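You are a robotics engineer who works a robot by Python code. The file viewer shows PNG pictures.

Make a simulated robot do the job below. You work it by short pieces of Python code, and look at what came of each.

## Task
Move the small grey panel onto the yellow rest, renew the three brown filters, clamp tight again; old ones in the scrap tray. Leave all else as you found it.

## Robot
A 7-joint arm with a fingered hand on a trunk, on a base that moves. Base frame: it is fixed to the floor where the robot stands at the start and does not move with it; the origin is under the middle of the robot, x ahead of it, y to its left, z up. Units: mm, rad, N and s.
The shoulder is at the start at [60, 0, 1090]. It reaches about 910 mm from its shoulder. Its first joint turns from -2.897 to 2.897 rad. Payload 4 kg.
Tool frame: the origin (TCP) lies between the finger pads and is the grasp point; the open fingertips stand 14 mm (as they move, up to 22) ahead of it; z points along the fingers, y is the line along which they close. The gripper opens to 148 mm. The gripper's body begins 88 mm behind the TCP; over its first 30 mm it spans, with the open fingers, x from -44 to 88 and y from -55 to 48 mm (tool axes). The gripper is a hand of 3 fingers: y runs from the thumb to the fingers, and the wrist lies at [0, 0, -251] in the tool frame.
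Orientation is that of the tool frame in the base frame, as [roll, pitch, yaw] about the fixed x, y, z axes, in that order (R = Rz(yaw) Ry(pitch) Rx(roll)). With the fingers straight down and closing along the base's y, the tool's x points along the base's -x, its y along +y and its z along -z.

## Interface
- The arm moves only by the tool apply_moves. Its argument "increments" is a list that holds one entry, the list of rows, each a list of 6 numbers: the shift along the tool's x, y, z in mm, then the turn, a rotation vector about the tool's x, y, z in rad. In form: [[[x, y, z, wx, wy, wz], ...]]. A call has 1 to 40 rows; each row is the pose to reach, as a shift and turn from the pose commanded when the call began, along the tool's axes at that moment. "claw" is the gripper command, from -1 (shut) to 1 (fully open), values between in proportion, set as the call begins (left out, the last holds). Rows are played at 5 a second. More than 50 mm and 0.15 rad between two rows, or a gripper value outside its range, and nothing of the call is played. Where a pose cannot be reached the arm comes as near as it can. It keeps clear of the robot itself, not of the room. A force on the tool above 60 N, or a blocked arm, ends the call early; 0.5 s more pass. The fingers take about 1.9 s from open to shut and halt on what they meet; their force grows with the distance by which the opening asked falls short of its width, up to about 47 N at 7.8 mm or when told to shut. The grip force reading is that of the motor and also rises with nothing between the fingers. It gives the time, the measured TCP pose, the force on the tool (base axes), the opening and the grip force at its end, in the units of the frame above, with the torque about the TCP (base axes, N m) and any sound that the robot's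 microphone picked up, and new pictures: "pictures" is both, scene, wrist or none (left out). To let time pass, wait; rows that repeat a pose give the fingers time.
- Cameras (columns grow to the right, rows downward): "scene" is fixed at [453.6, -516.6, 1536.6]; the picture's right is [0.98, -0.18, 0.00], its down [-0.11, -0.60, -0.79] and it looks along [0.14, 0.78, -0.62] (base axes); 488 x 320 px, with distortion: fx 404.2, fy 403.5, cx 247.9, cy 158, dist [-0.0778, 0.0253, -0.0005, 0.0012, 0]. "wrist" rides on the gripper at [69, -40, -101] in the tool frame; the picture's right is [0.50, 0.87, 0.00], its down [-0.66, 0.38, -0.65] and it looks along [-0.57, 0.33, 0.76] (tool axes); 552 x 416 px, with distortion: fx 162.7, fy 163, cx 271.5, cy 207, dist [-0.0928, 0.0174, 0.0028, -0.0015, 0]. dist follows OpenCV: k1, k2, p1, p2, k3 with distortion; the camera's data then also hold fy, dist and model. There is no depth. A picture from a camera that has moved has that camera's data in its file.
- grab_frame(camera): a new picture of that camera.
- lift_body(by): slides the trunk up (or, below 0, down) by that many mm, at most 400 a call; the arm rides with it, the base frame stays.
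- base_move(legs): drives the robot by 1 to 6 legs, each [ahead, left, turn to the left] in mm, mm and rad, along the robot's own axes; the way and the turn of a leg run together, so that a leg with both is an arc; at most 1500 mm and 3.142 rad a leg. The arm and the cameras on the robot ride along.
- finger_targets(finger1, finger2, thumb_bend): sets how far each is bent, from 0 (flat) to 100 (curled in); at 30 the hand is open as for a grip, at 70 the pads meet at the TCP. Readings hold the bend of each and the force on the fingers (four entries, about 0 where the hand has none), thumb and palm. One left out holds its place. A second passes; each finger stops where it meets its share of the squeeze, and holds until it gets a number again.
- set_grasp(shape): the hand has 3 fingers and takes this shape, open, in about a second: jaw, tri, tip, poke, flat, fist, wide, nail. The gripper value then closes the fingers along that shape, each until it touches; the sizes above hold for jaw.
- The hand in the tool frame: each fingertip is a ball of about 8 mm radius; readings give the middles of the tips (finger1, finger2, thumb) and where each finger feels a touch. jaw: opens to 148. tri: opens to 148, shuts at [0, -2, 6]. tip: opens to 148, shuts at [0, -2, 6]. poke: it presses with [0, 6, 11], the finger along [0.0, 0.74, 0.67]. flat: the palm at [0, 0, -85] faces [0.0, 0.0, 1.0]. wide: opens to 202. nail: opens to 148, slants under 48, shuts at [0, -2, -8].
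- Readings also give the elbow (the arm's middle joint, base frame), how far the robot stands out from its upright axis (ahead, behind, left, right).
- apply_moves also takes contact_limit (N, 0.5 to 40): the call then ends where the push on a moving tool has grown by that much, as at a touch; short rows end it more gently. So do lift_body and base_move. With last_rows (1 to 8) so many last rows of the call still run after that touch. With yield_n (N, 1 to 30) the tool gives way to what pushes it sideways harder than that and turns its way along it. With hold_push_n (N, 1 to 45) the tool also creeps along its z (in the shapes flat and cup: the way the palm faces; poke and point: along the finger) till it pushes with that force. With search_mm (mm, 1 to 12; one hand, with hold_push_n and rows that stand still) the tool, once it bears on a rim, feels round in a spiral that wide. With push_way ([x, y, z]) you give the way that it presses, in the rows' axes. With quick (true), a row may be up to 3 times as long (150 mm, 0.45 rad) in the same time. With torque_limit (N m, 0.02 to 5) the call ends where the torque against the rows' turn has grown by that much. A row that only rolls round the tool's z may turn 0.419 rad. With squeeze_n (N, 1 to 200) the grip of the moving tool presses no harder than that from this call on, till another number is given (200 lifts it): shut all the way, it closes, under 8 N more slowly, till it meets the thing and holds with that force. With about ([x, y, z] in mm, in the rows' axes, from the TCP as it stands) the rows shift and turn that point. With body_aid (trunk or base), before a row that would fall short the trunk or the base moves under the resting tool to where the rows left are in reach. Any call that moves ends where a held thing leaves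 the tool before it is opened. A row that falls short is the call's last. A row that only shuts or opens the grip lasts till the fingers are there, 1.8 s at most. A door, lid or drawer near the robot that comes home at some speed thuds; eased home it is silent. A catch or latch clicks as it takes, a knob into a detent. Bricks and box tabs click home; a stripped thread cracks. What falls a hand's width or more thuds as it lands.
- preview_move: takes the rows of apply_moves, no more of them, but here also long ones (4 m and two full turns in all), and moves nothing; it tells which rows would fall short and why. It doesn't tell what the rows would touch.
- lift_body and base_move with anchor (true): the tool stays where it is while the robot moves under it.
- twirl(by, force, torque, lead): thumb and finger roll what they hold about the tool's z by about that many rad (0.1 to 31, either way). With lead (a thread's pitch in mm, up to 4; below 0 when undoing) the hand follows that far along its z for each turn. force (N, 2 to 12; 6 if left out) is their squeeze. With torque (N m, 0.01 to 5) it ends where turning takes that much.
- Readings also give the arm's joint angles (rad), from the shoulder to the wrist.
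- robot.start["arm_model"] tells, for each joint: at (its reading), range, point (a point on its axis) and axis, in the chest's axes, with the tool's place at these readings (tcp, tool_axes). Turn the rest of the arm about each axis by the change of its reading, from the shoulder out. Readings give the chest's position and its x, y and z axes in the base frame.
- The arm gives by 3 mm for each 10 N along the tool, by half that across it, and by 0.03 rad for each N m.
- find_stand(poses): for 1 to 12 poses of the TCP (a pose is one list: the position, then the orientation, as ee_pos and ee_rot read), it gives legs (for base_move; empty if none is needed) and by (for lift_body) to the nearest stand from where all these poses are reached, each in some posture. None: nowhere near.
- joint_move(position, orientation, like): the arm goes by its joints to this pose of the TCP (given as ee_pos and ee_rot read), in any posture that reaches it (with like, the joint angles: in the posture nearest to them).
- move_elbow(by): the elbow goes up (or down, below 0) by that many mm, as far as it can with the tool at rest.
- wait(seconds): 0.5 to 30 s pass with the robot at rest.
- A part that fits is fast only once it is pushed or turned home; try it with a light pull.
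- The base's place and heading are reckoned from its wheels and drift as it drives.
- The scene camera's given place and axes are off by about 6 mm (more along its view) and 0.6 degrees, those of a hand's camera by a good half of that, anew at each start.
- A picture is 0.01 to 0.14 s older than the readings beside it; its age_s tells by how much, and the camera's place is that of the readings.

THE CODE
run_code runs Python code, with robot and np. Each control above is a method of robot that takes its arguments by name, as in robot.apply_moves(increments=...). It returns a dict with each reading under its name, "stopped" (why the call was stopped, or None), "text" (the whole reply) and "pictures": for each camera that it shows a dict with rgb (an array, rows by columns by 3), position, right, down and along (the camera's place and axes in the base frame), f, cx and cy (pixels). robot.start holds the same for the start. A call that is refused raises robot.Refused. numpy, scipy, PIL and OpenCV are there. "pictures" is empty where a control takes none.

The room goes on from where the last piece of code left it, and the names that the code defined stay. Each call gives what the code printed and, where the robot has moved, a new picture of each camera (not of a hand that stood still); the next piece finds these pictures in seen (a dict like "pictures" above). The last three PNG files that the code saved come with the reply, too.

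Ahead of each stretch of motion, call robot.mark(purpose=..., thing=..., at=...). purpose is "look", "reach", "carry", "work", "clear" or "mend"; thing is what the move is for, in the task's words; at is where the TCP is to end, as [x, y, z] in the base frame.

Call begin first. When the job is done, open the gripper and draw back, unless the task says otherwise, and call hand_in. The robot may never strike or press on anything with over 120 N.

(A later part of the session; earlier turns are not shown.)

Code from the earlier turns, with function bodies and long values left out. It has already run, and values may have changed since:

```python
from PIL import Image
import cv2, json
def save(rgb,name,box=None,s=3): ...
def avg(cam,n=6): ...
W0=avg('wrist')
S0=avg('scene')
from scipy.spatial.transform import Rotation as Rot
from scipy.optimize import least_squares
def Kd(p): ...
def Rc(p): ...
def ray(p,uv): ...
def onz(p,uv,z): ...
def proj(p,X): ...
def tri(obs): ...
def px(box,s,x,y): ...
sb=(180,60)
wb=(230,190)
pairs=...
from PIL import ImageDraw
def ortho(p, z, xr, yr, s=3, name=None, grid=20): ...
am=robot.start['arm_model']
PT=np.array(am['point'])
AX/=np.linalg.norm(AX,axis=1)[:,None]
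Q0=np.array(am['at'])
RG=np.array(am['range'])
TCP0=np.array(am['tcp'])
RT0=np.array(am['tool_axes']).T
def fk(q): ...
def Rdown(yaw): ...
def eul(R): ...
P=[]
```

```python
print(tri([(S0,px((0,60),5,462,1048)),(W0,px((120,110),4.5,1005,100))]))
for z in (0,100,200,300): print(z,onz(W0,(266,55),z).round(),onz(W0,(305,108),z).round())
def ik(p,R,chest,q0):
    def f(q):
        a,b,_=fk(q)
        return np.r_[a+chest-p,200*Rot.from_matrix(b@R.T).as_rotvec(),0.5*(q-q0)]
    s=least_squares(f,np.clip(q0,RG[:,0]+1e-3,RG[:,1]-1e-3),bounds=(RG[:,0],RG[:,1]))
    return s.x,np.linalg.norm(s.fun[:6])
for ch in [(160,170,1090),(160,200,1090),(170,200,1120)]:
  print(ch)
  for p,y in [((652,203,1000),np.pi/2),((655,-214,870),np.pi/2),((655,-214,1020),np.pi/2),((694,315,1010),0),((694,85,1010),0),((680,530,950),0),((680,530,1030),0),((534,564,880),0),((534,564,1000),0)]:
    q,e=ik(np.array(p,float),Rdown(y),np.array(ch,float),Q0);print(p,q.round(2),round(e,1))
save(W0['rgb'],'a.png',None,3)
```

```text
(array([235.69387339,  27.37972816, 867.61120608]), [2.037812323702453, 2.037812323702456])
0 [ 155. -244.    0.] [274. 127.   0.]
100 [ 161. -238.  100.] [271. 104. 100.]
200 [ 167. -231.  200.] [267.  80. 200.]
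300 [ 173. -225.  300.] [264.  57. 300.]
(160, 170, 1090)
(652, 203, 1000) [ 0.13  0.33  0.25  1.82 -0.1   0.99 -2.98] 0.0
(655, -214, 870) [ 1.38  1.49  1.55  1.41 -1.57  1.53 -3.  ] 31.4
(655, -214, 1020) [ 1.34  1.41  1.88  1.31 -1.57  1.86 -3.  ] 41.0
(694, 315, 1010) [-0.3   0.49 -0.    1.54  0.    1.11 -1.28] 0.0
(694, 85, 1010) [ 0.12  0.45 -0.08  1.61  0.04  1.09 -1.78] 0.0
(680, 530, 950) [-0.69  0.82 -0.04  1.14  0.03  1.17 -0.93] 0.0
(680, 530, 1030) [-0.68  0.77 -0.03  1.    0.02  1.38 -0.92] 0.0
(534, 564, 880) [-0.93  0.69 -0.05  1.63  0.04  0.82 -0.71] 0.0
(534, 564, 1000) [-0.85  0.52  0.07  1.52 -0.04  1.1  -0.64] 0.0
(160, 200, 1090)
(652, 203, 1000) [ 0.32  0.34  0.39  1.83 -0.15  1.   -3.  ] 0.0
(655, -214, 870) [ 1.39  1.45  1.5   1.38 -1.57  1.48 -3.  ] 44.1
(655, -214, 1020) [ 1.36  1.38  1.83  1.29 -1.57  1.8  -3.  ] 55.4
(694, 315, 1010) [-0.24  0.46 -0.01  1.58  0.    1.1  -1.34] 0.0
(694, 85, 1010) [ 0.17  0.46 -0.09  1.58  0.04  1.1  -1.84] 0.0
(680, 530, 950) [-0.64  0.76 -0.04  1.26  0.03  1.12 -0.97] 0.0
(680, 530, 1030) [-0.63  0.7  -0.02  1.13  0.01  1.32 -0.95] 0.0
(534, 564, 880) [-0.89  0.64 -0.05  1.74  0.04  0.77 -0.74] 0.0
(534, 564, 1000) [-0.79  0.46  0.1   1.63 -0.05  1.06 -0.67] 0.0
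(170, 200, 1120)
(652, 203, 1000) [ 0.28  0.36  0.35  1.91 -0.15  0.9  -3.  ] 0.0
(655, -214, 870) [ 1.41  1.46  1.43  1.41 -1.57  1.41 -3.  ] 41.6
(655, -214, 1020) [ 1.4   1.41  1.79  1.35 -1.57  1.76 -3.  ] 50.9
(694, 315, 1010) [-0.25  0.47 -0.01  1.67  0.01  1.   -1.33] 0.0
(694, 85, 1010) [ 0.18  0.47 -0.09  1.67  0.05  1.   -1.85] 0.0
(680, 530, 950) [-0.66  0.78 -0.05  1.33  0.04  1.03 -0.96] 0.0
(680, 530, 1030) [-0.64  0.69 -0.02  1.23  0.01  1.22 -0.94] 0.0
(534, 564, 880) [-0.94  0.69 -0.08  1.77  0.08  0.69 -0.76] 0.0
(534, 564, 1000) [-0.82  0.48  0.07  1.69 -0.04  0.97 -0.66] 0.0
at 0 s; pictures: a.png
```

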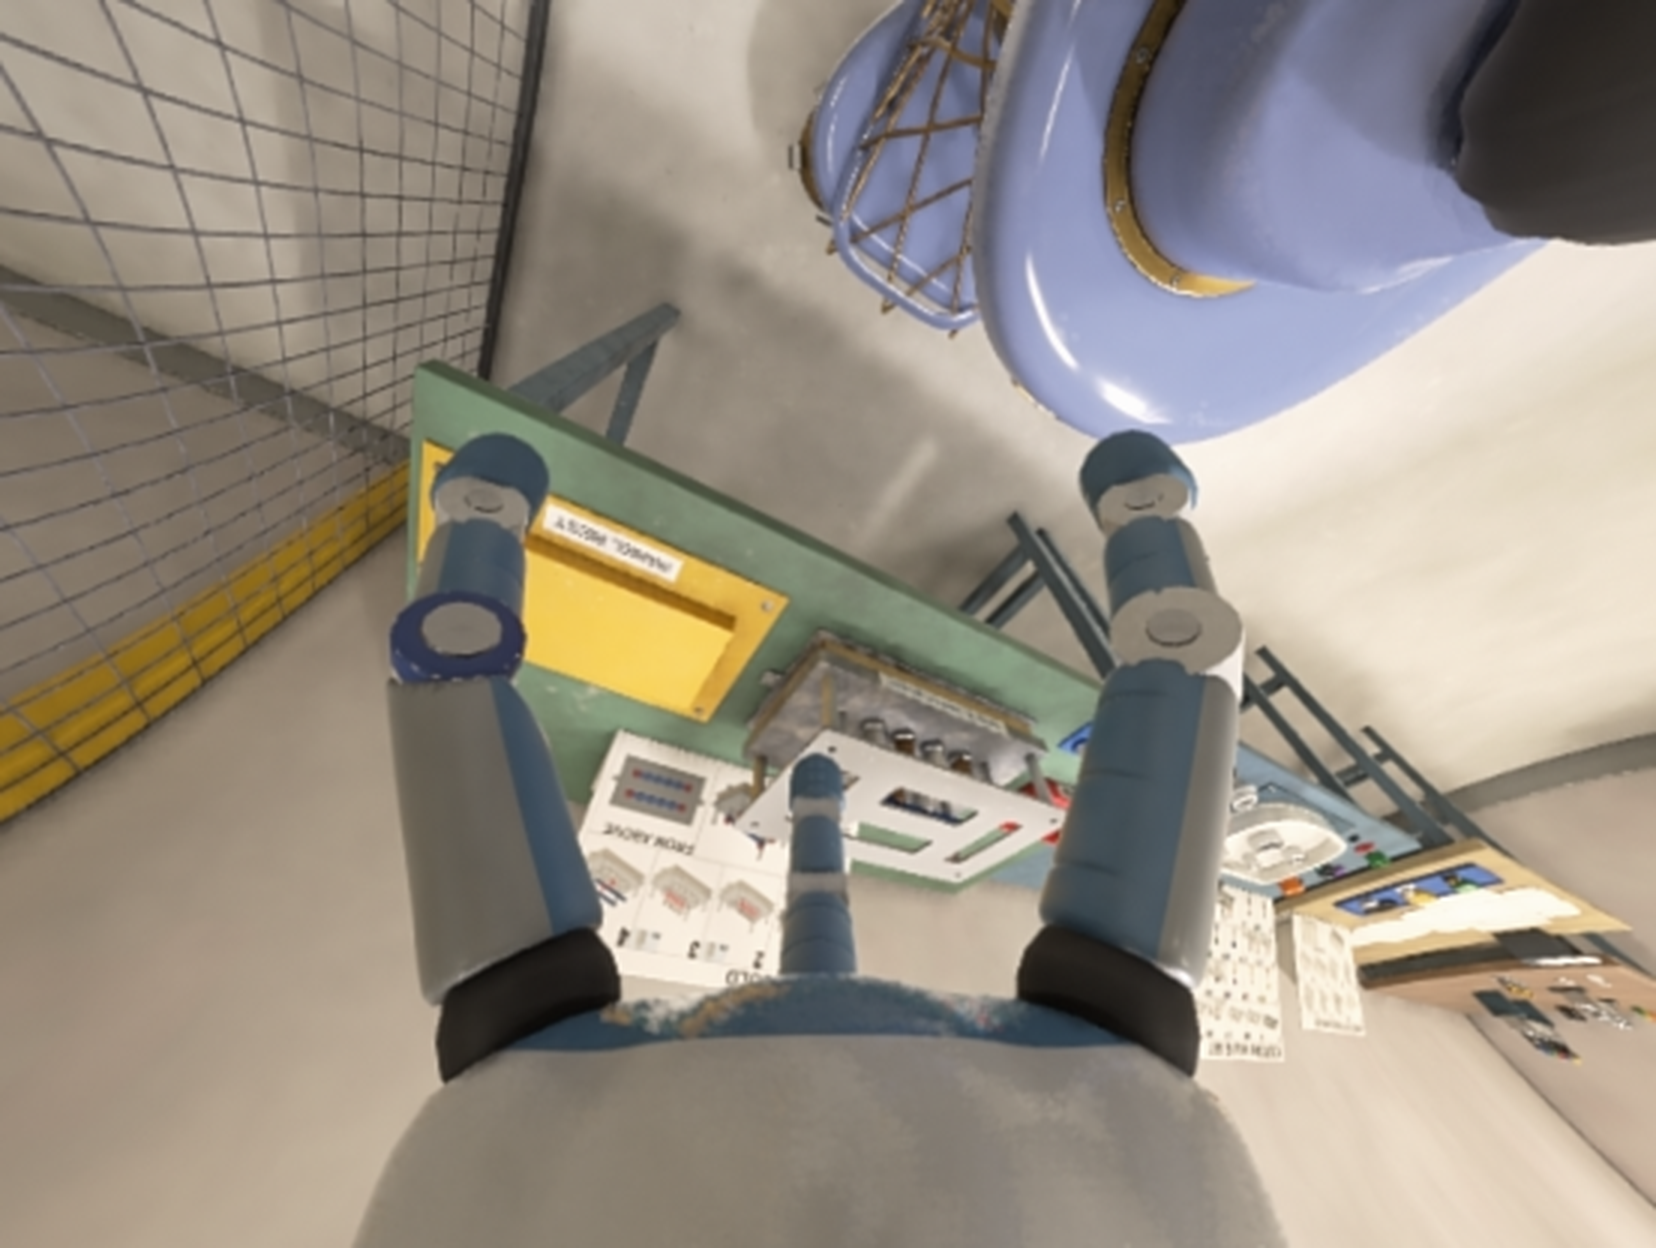

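```python
robot.mark(purpose='reach',thing='small grey panel',at=[458,34,1149])
r=robot.base_move(legs=[[160,160,0]]); print(r['text'])
LAST=r
W1=avg('wrist');S1=avg('scene')
print(S1['position'],W1['position'])
save(W1['rgb'],'a.png',(110,40,460,340),4.5)
```

```text
t: 1.8
ee_pos: [462.2, 37.4, 1150.3]
ee_rot: [-3.141, 0.0, -3.141]
contact_force: [-1.1, -0.3, 0.1]
wrist_torque: [0.04, -0.01, -0.01]
opening: 147.8
grip_force: 0.2
shape: jaw
bend: [30.0, 30.0, 30.0]
finger forces: [0.0, 0.0, 0.0, 0.0, 0.0, 0.1]
fingertips: [[71.4, 40.9, 6.3], [-70.3, 41.7, 5.3], [0.1, -81.8, 5.9]]
joint angles: [0.279, -0.276, -0.164, 2.025, -0.045, 1.389, -1.998]
elbow: [167.7, 173.5, 1423.3]
trunk travel left (down, up): [-525.0, 65.0]
robot x, y, heading: [165.3, 163.6, 0.002]
stands out: [380.0, 329.0, 338.0, 302.0]
chest position: [163.6, 165.3, 1090.0]
chest axes: [[1.0, 0.0012, 0.0006], [-0.0012, 1.0, 0.0005], [-0.0006, -0.0005, 1.0]]
[ 453.6 -516.6 1536.6] [ 3.9230e+02 -1.2000e+00  1.2525e+03]
at 2 s; pictures: scene, wrist, a.png
```

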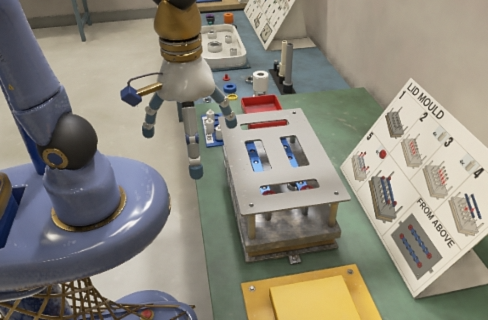

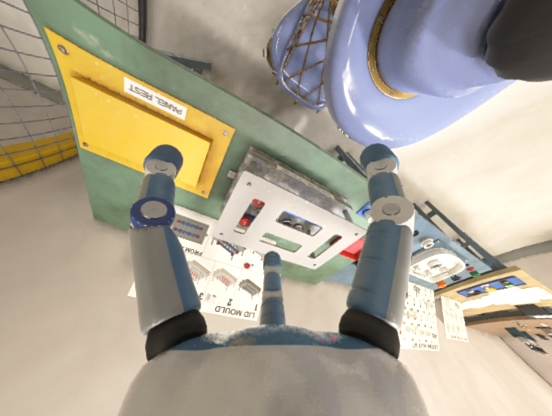

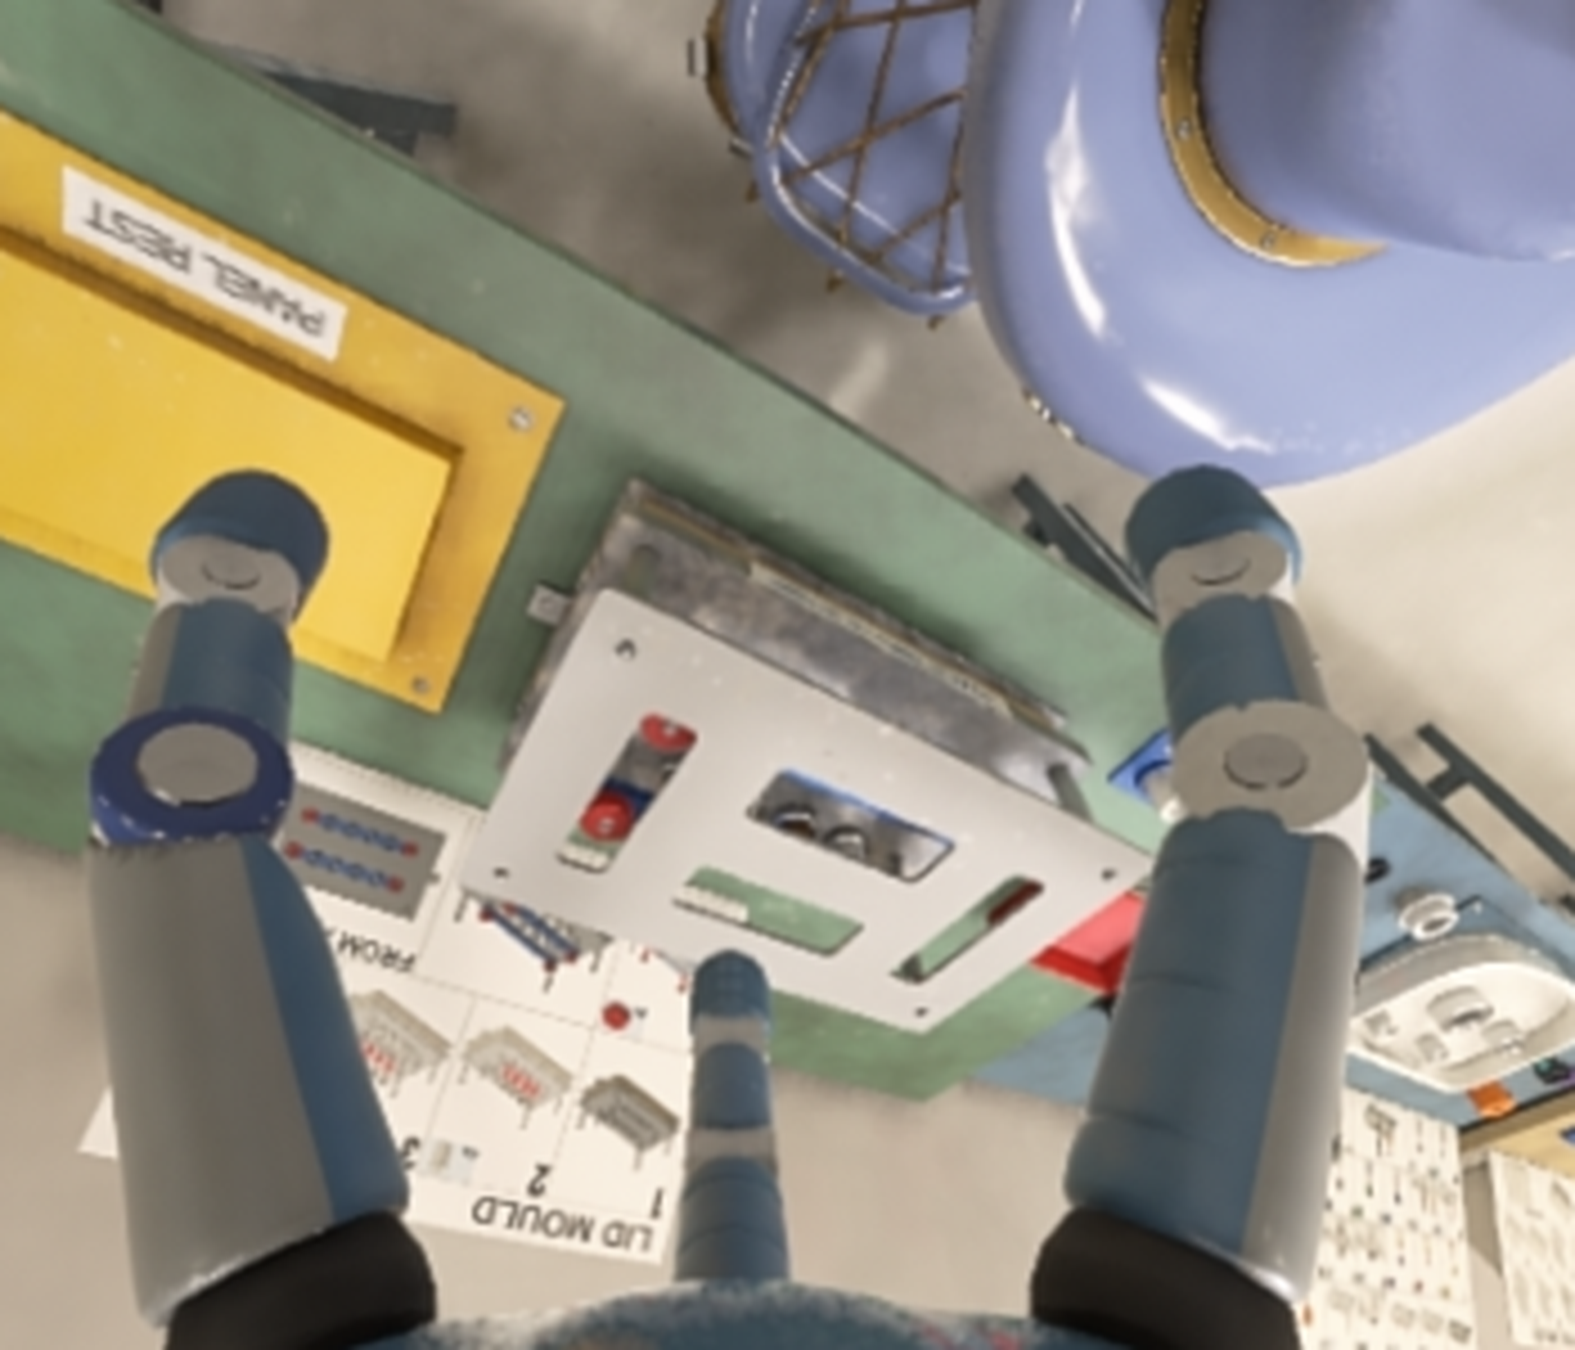

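```python
wb1=(110,40)
for k,a,b,c in [('NN',(428,869),(428,538),(626,648)),('FN',(938,798),(194,763),(501,874)),('NF',(289,360),(1090,751),(1108,874)),('FF',(685,317),(804,914),(922,1012)),
   ('ys',(432,1366),(230,105),(520,417)),('ysf',(1020,1270),(27,420),(421,685)),('pad',(540,1362),(132,186),(450,462)),('pad far',(975,1290),None,(386,660))]:
    o=[(S0,px(sb,6,*a)),(W1,px(wb1,4.5,*c))]
    X,e=tri(o);print(k,X.round(1),np.round(e,1),end=' | ')
    if b: X,e=tri([(W0,px(wb,9,*b)),o[1]]);print(X.round(1),np.round(e,1))
ortho(W1,977,(520,790),(0,400),3.5,'a.png')
ortho(W1,855,(440,900),(-460,60),2.5,'b.png')
save(S1['rgb'],'c.png',(100,0,270,190),6)
print(r['ee_pos'],r['pictures']['scene'].keys())
```

```text
NN [566.3  46.8 974.3] [2.5 2.5] | [565.7  47.5 978.9] [0.5 0.5]
FN [743.   47.6 975.6] [2.6 2.6] | [744.5  49.  977.2] [0.1 0.1]
NF [564.1 357.5 978.2] [1.8 1.8] | [568.3 366.6 973.7] [0.3 0.3]
FF [740.8 362.3 976.9] [1.7 1.7] | [743.9 366.2 976.1] [0. 0.]
ys [550.7 -43.8 826.8] [1.8 1.8] | [551.1 -42.7 830.2] [0.4 0.4]
ysf [762.5 -42.8 825.9] [2.1 2.1] | [761.3 -41.6 830.2] [0.1 0.1]
pad [582.  -66.6 853.7] [1.7 1.7] | [581.1 -65.1 858.5] [0.4 0.4]
pad far [732.1 -66.1 852.3] [1.1 1.1] | [462.2, 37.4, 1150.3] dict_keys(['position', 'right', 'down', 'along', 'f', 'cx', 'cy', 'fy', 'dist', 'model', 'age_s', 'rgb'])
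at 2 s; pictures: a.png, b.png, c.png
```

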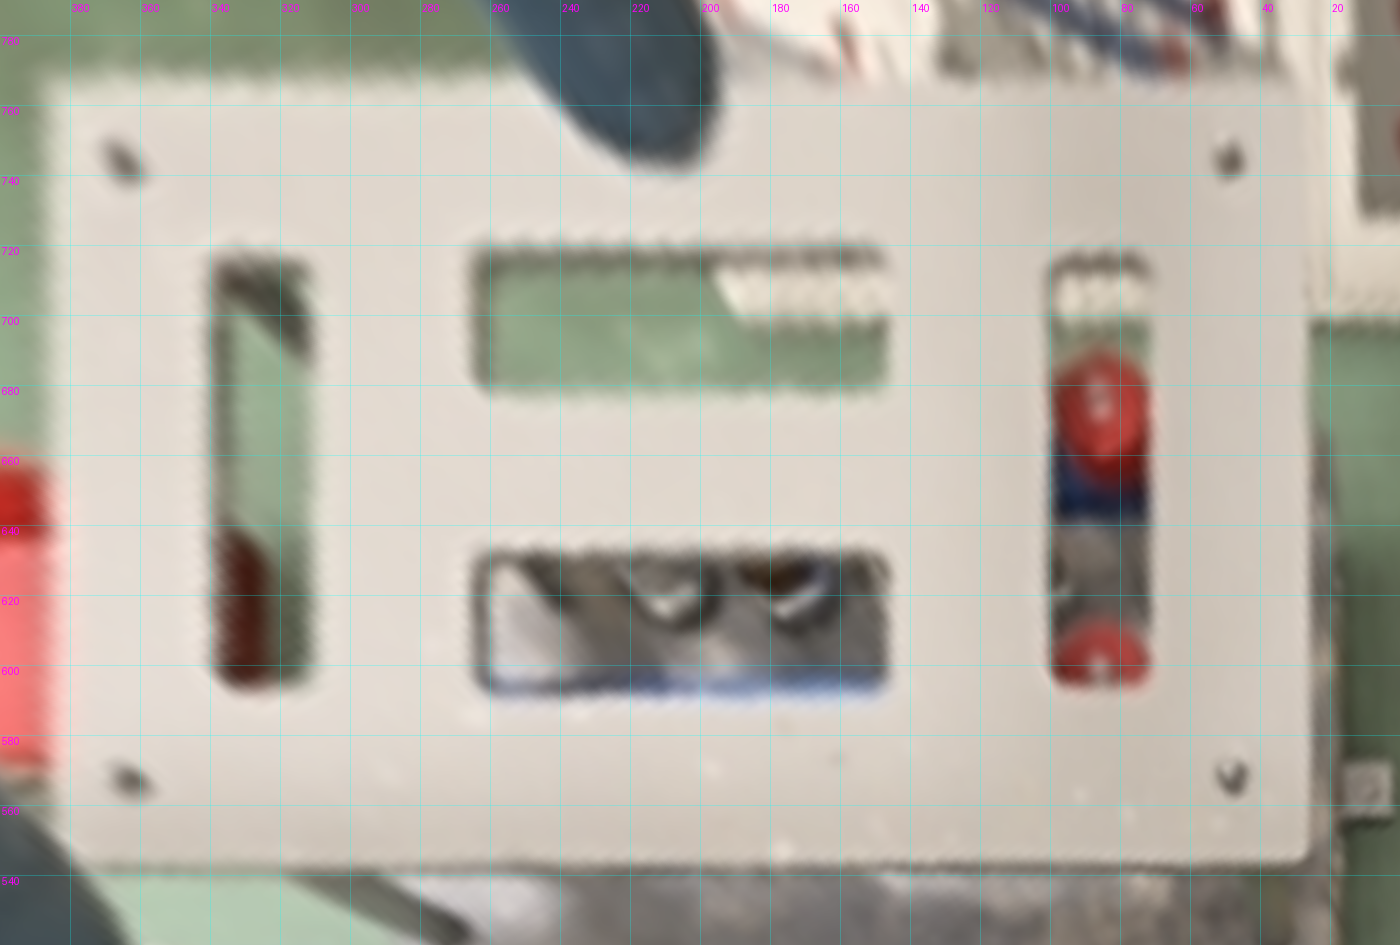

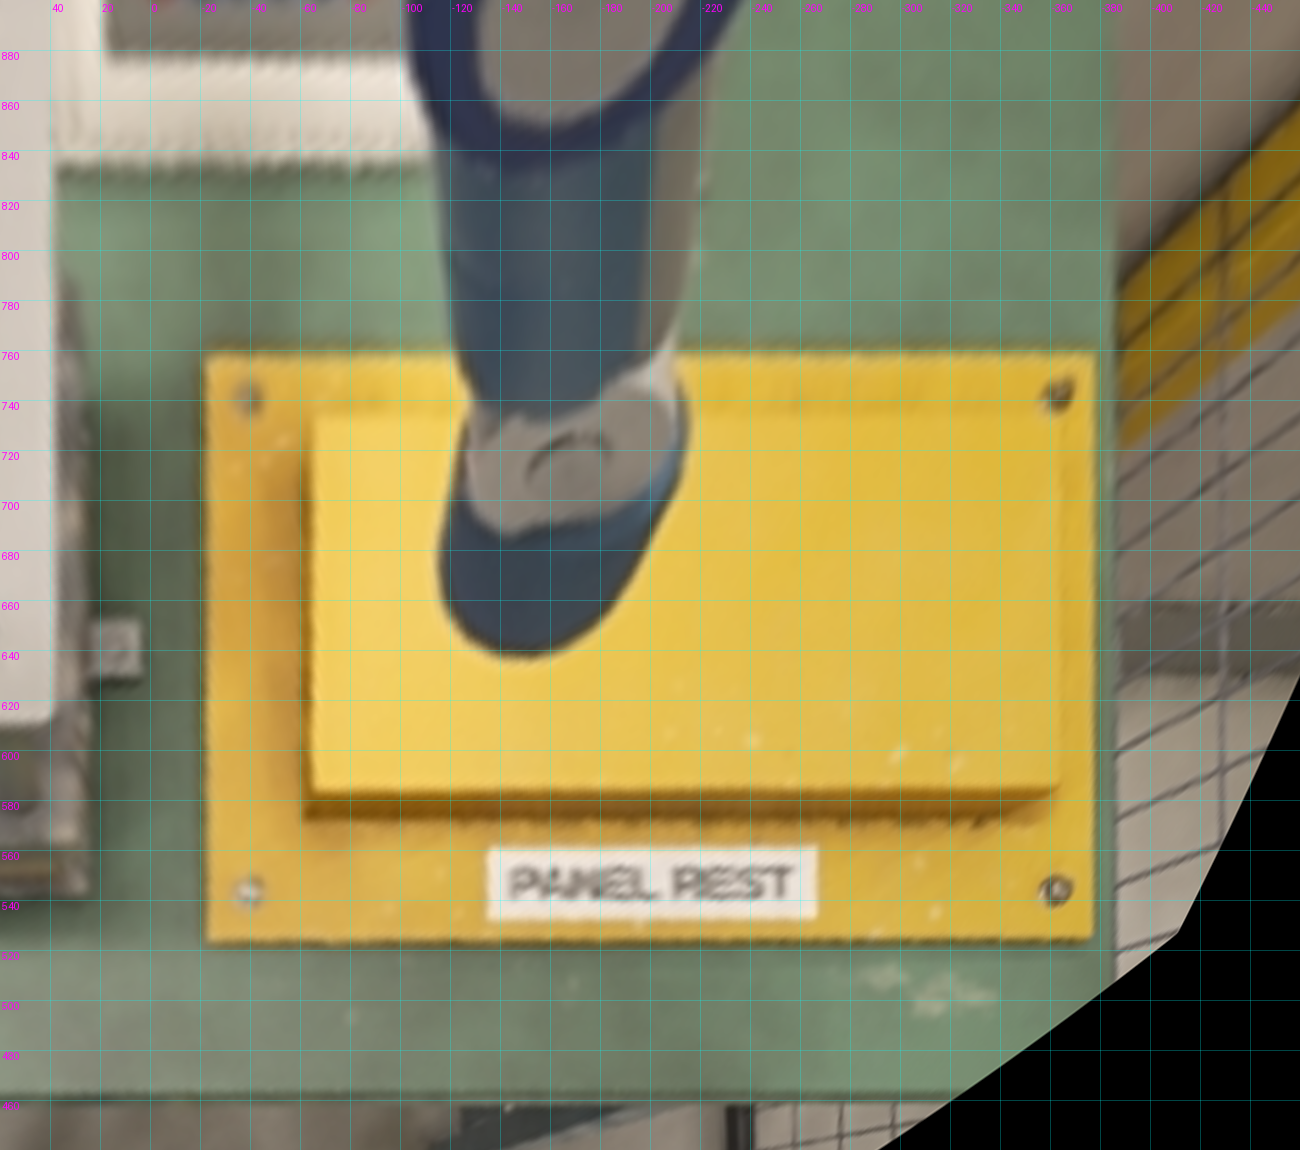

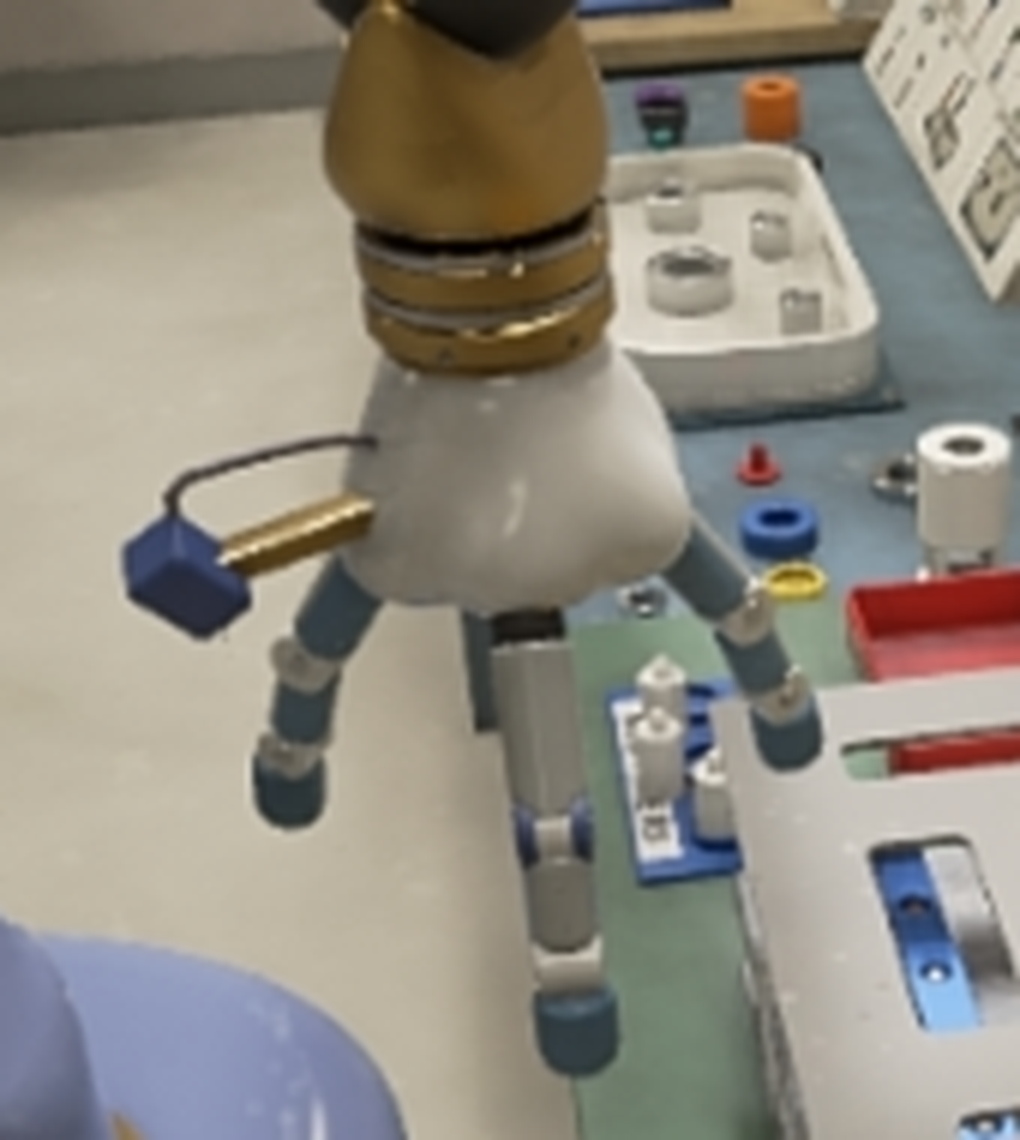

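```python
from scipy.spatial.transform import Slerp
def pose(r=None):
    r=r or LAST
    return np.array(r['ee_pos'],float),Rot.from_euler('xyz',r['ee_rot']).as_matrix()
def yawof(R):
    M=R@np.diag([-1.,1,-1]); return float(np.arctan2(M[1,0],M[0,0]))
def brief(r):
    print('t',r['t'],'stop:',r['stopped'],'pos',r['ee_pos'],'rot',r['ee_rot'],'yaw %.3f'%yawof(pose(r)[1]),'F',r['contact_force'],'T',r['wrist_torque'],'open',r['opening'],'grip',r['grip_force'])
    print('   tips',r['fingertips'],'ff',r['finger forces'],'q',r['joint angles'])
    known=('t:','ee_','contact_force','wrist_torque','opening','grip_force','shape','bend','finger forces','fingertips','joint angles','elbow','trunk travel','robot x','stands out','chest ')
    for l in r['text'].split('\n'):
        if not l.startswith(known): print('   >',l)
def torows(poses,base=None):
    p0,R0=base or pose()
    return [[float(x) for x in np.r_[R0.T@(np.array(p)-p0),Rot.from_matrix(R0.T@R).as_rotvec()]] for p,R in poses]
def path(wps,yaw=None,step=36,rnd=25,wstep=0.13,turn=(0,1),base=None,minrows=2):
    """rounded path through wps; yaw changes over the given share of the way"""
    p0,R0=base or pose(); P=[p0]+[np.array(w,float) for w in wps]
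    pts=[P[0]]
    for i in range(1,len(P)-1):
        a,b,c=P[i-1],P[i],P[i+1];la,lc=np.linalg.norm(b-a),np.linalg.norm(c-b)
        d1=min(rnd,la*(0.9 if i==1 else 0.5));d2=min(rnd,lc*(0.9 if i==len(P)-2 else 0.5))
        s=b+(a-b)/la*d1;e=b+(c-b)/lc*d2
        for t in np.linspace(0,1,12): pts.append((1-t)**2*s+2*t*(1-t)*b+t*t*e)
    pts.append(P[-1]);pts=np.array(pts)
    L=np.r_[0,np.cumsum(np.linalg.norm(np.diff(pts,axis=0),axis=1))]+np.arange(len(pts))*1e-9
    y0=yawof(R0)
    if yaw is None: yaw=y0
    dy=(yaw-y0+np.pi)%(2*np.pi)-np.pi
    tilt=Rot.from_matrix(R0@Rdown(y0).T).as_rotvec()
    for n in range(minrows,41):
        t=np.arange(1,n+1)/n; ra=min(0.5,2.5/n)
        tt=np.linspace(0,1,401);v=np.minimum(1,np.minimum(tt,1-tt)/ra+0.1);cs=np.r_[0,np.cumsum((v[1:]+v[:-1])/2)];u=np.interp(t,tt,cs/cs[-1])
        w=np.clip((u-turn[0])/(turn[1]-turn[0]),0,1)
        if np.max(np.diff(np.r_[0,u]))*L[-1]<=step and np.max(np.diff(np.r_[0,w]))*abs(dy)<=wstep: break
    return [(np.array([np.interp(ui*L[-1],L,pts[:,k]) for k in range(3)]),Rot.from_rotvec(tilt*(1-ui)).as_matrix()@Rdown(y0+dy*wi)) for ui,wi in zip(u,w)]
def claw(op): return float(np.clip(-1+2*op/148.,-1,1))
def do(r):
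    global LAST
    LAST=r;brief(r);return r
def go(wps,yaw=None,step=36,rnd=25,turn=(0,1),hold=0,op=None,minrows=2,wstep=0.13,**kw):
    ps=path(wps,yaw,step,rnd,wstep,turn,None,minrows);ps+= [ps[-1]]*hold
    if op is not None: kw['claw']=claw(op)
    return do(robot.apply_moves(increments=[torows(ps)],**kw))
V={}
def look(name,n=4):
    w=avg('wrist',n);s=avg('scene',n);w['r']={k:v for k,v in LAST.items() if k!='pictures'};V[name]=(w,s);return w,s
W1['r']=LAST;V['1']=(W1,S1)
Y0=-np.pi/2
ps=path([(640,190,1110),(665,206,1030)],Y0,rnd=80)
print(len(ps),robot.preview_move(increments=[torows(ps)])['text'])
robot.mark(purpose='reach',thing='small grey panel',at=[665,206,1030])
go([(660,203,1110),(665,206,1030)],Y0,rnd=80,op=84)
w,s=look('2')
save(w['rgb'],'a.png',None,3);ortho(w,977,(520,790),(0,400),3.5,'b.png');save(s['rgb'],'c.png',(180,0,370,230),6)
```

```text
15 every row is in reach
fingertips at the last pose, as now bent (base frame): [[706.0, 278.0, 1024.0], [706.0, 136.0, 1024.0], [583.0, 207.0, 1024.0]]
t 5.1 stop: None pos [664.6, 207.3, 1029.5] rot [3.141, 0.002, 1.569] yaw -1.573 F [-0.3, 1.2, -0.8] T [0.01, 0.04, -0.01] open 83.4 grip 0.0
   tips [[43.0, 25.1, 5.7], [-42.8, 25.1, 6.1], [-1.0, -50.1, 5.4]] ff [0.0, 0.0, 0.1, 0.0, 0.0, 0.0] q [0.003, 0.319, 0.122, 1.737, -0.045, 1.089, 0.136]
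   > joints allow a turn about the tool's z of: [3.84, -4.014]
at 5 s; pictures: scene, wrist, a.png, b.png, c.png
```

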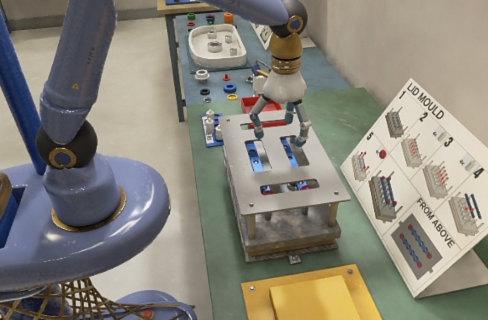

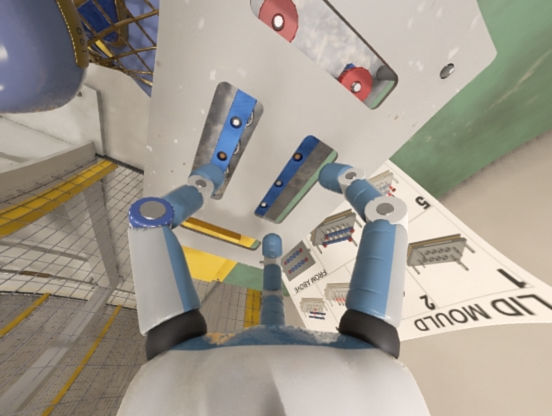

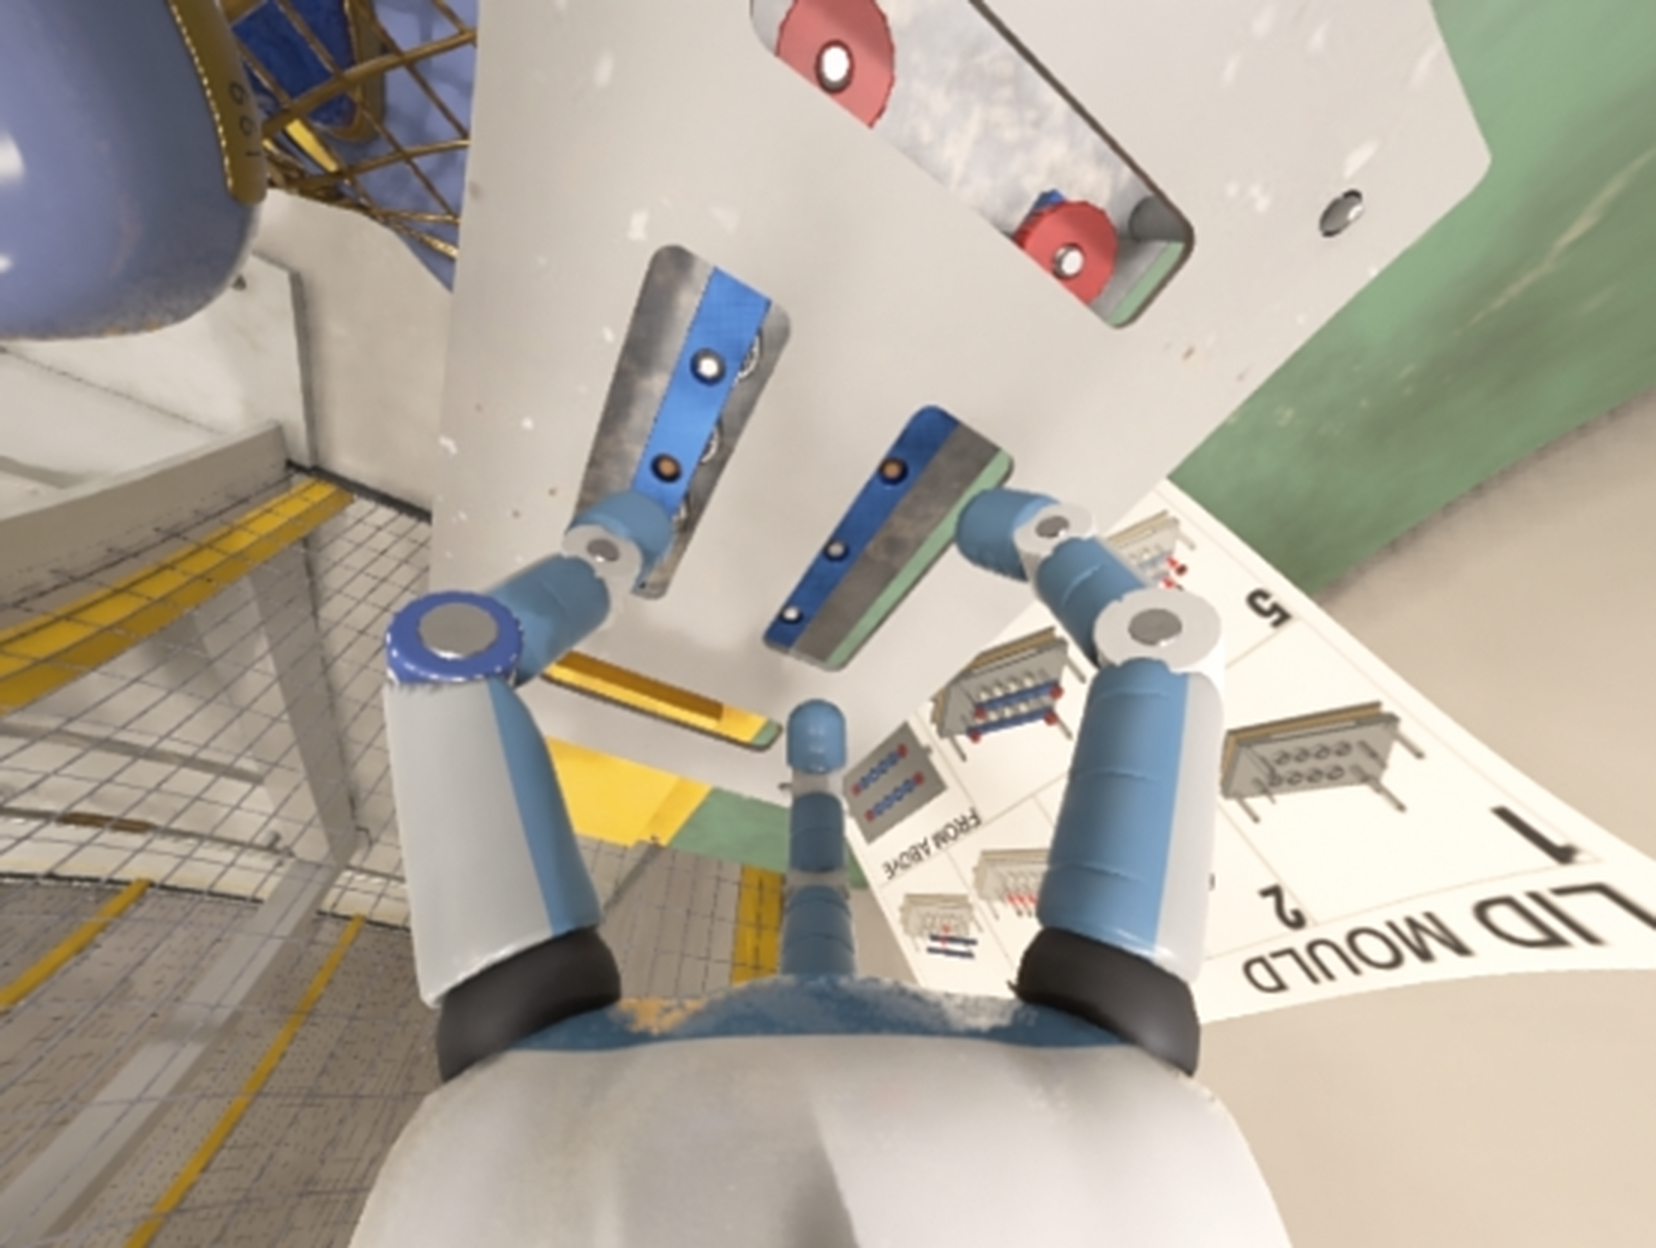

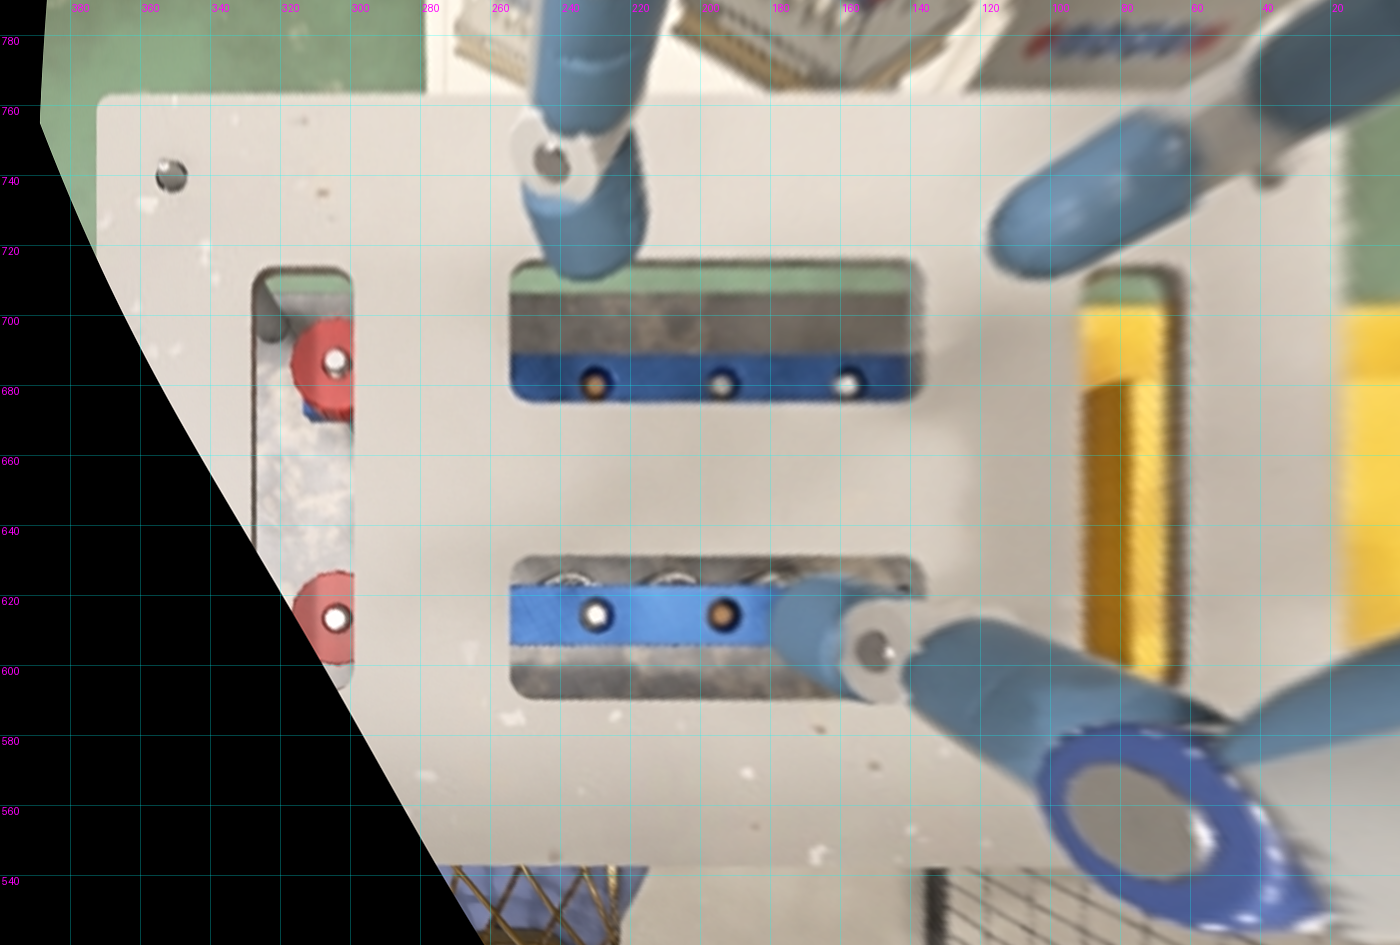

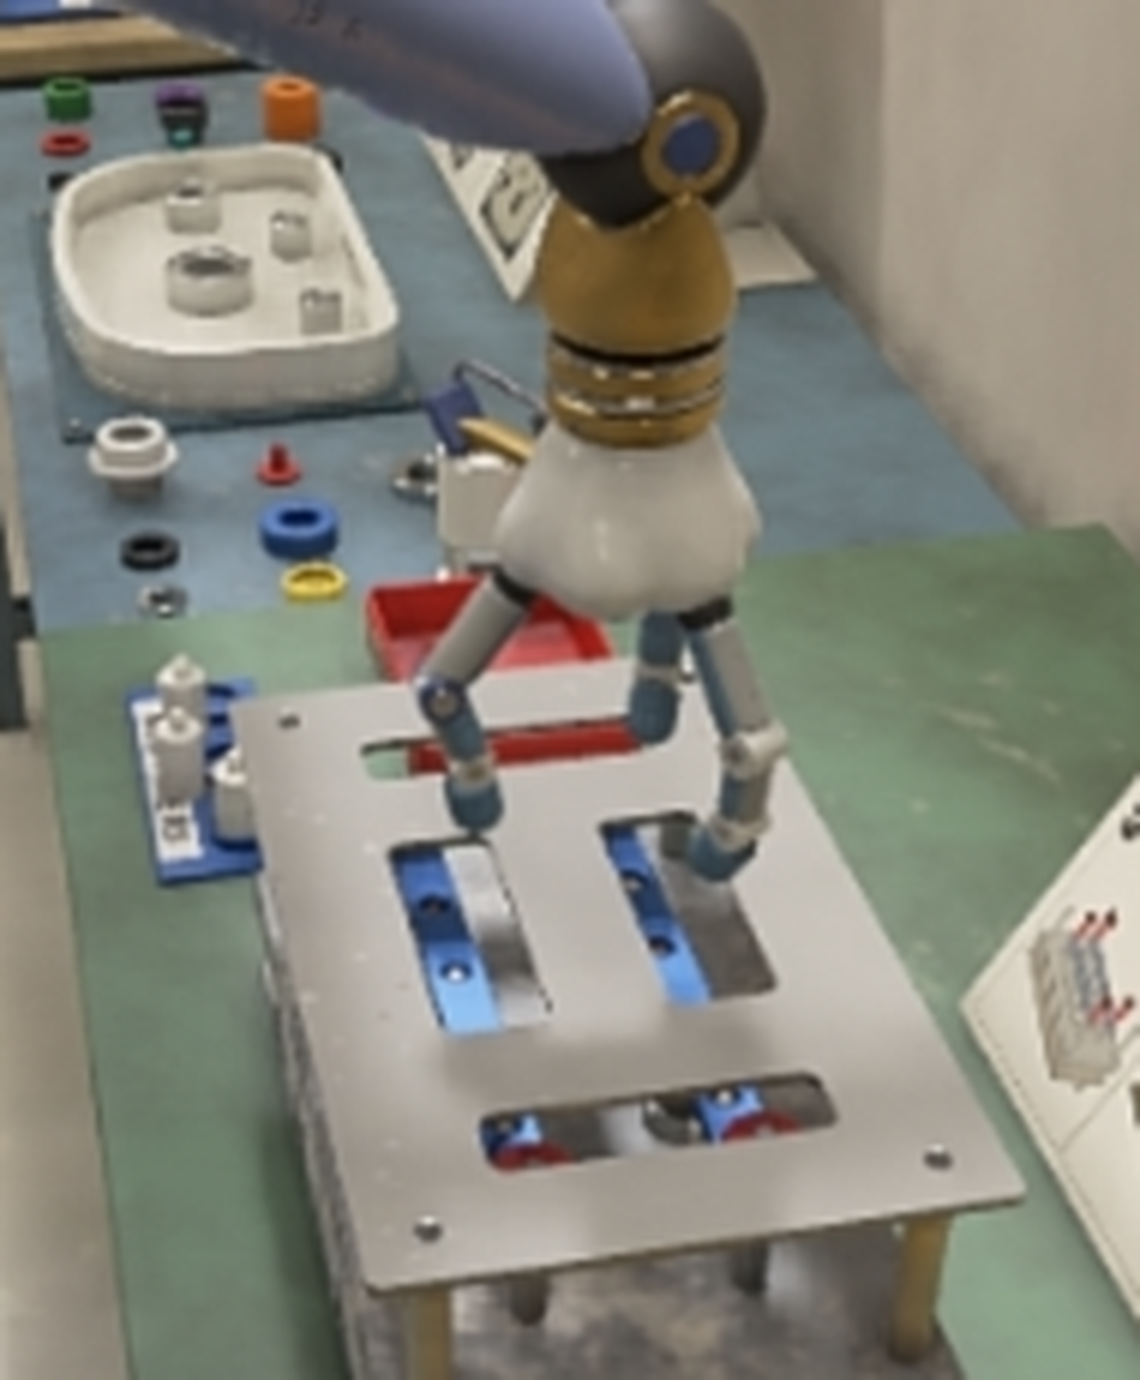

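```python
def tipsW(r):
    p,R=pose(r);return np.array(r['fingertips'])@R.T+p
def overlay(p,box,s,name=None,pts=(),balls=(),lines=(),gamma=1):
    rgb=p['rgb']
    if gamma!=1: rgb=(255*(rgb/255.)**gamma).astype(np.uint8)
    im=Image.fromarray(rgb).crop(box);im=im.resize((int(im.width*s),int(im.height*s)),Image.BICUBIC);dr=ImageDraw.Draw(im)
    T=lambda uv:[((u+.5-box[0])*s,(v+.5-box[1])*s) for u,v in uv]
    for X in pts:
        (u,v),=T(proj(p,X));dr.line([(u-5,v),(u+5,v)],fill=(0,255,0));dr.line([(u,v-5),(u,v+5)],fill=(0,255,0))
    for X,rad in balls:
        d=np.array(X)-p['position'];D=np.linalg.norm(d);d/=D;a=np.cross(d,[0.3,0.5,0.1]);a/=np.linalg.norm(a);b=np.cross(d,a)
        t=np.linspace(0,2*np.pi,50)[:,None];dr.line(T(proj(p,X+rad/np.sqrt(1-(rad/D)**2)*(np.cos(t)*a+np.sin(t)*b))),fill=(255,255,0))
    for L in lines: dr.line(T(proj(p,L)),fill=(0,255,0))
    if name: im.save(name)
    return im
def stack(ims,name,h=True):
    W=sum(i.width for i in ims) if h else max(i.width for i in ims);H=max(i.height for i in ims) if h else sum(i.height for i in ims)
    o=Image.new('RGB',(W,H));c=0
    for i in ims: o.paste(i,(c,0) if h else (0,c));c+=i.width if h else i.height
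    o.save(name)
a=[]
for k in '12':
    w,s=V[k];tp=tipsW(w['r']);a.append(overlay(w,(130,135,420,285),5,None,tp,[(t,8) for t in tp]))
stack(a,'a.png',False)
a=[]
for S,r_,box in [(S0,robot.start,(10,180,150,300)),(S1,V['1'][0]['r'],(125,90,250,190)),(V['2'][1],V['2'][0]['r'],(240,95,330,160))]:
    tp=tipsW(r_);a.append(overlay(S,box,8,None,tp,[(t,8) for t in tp]))
stack(a[:1],'b.png');stack(a[1:],'c.png')
for k in '12':
    w,s=V[k];p,R=pose(w['r']);print((R.T@(w['position']-p)).round(1),(R.T@Rc(w)).round(3).T.tolist())
```

```text
[  69.9  -38.6 -102.2] [[0.5, 0.866, -0.001], [-0.656, 0.378, -0.654], [-0.566, 0.328, 0.757]]
[  67.8  -39.8 -101.9] [[0.499, 0.867, 0.001], [-0.655, 0.378, -0.654], [-0.567, 0.326, 0.757]]
at 5 s; pictures: a.png, b.png, c.png
```

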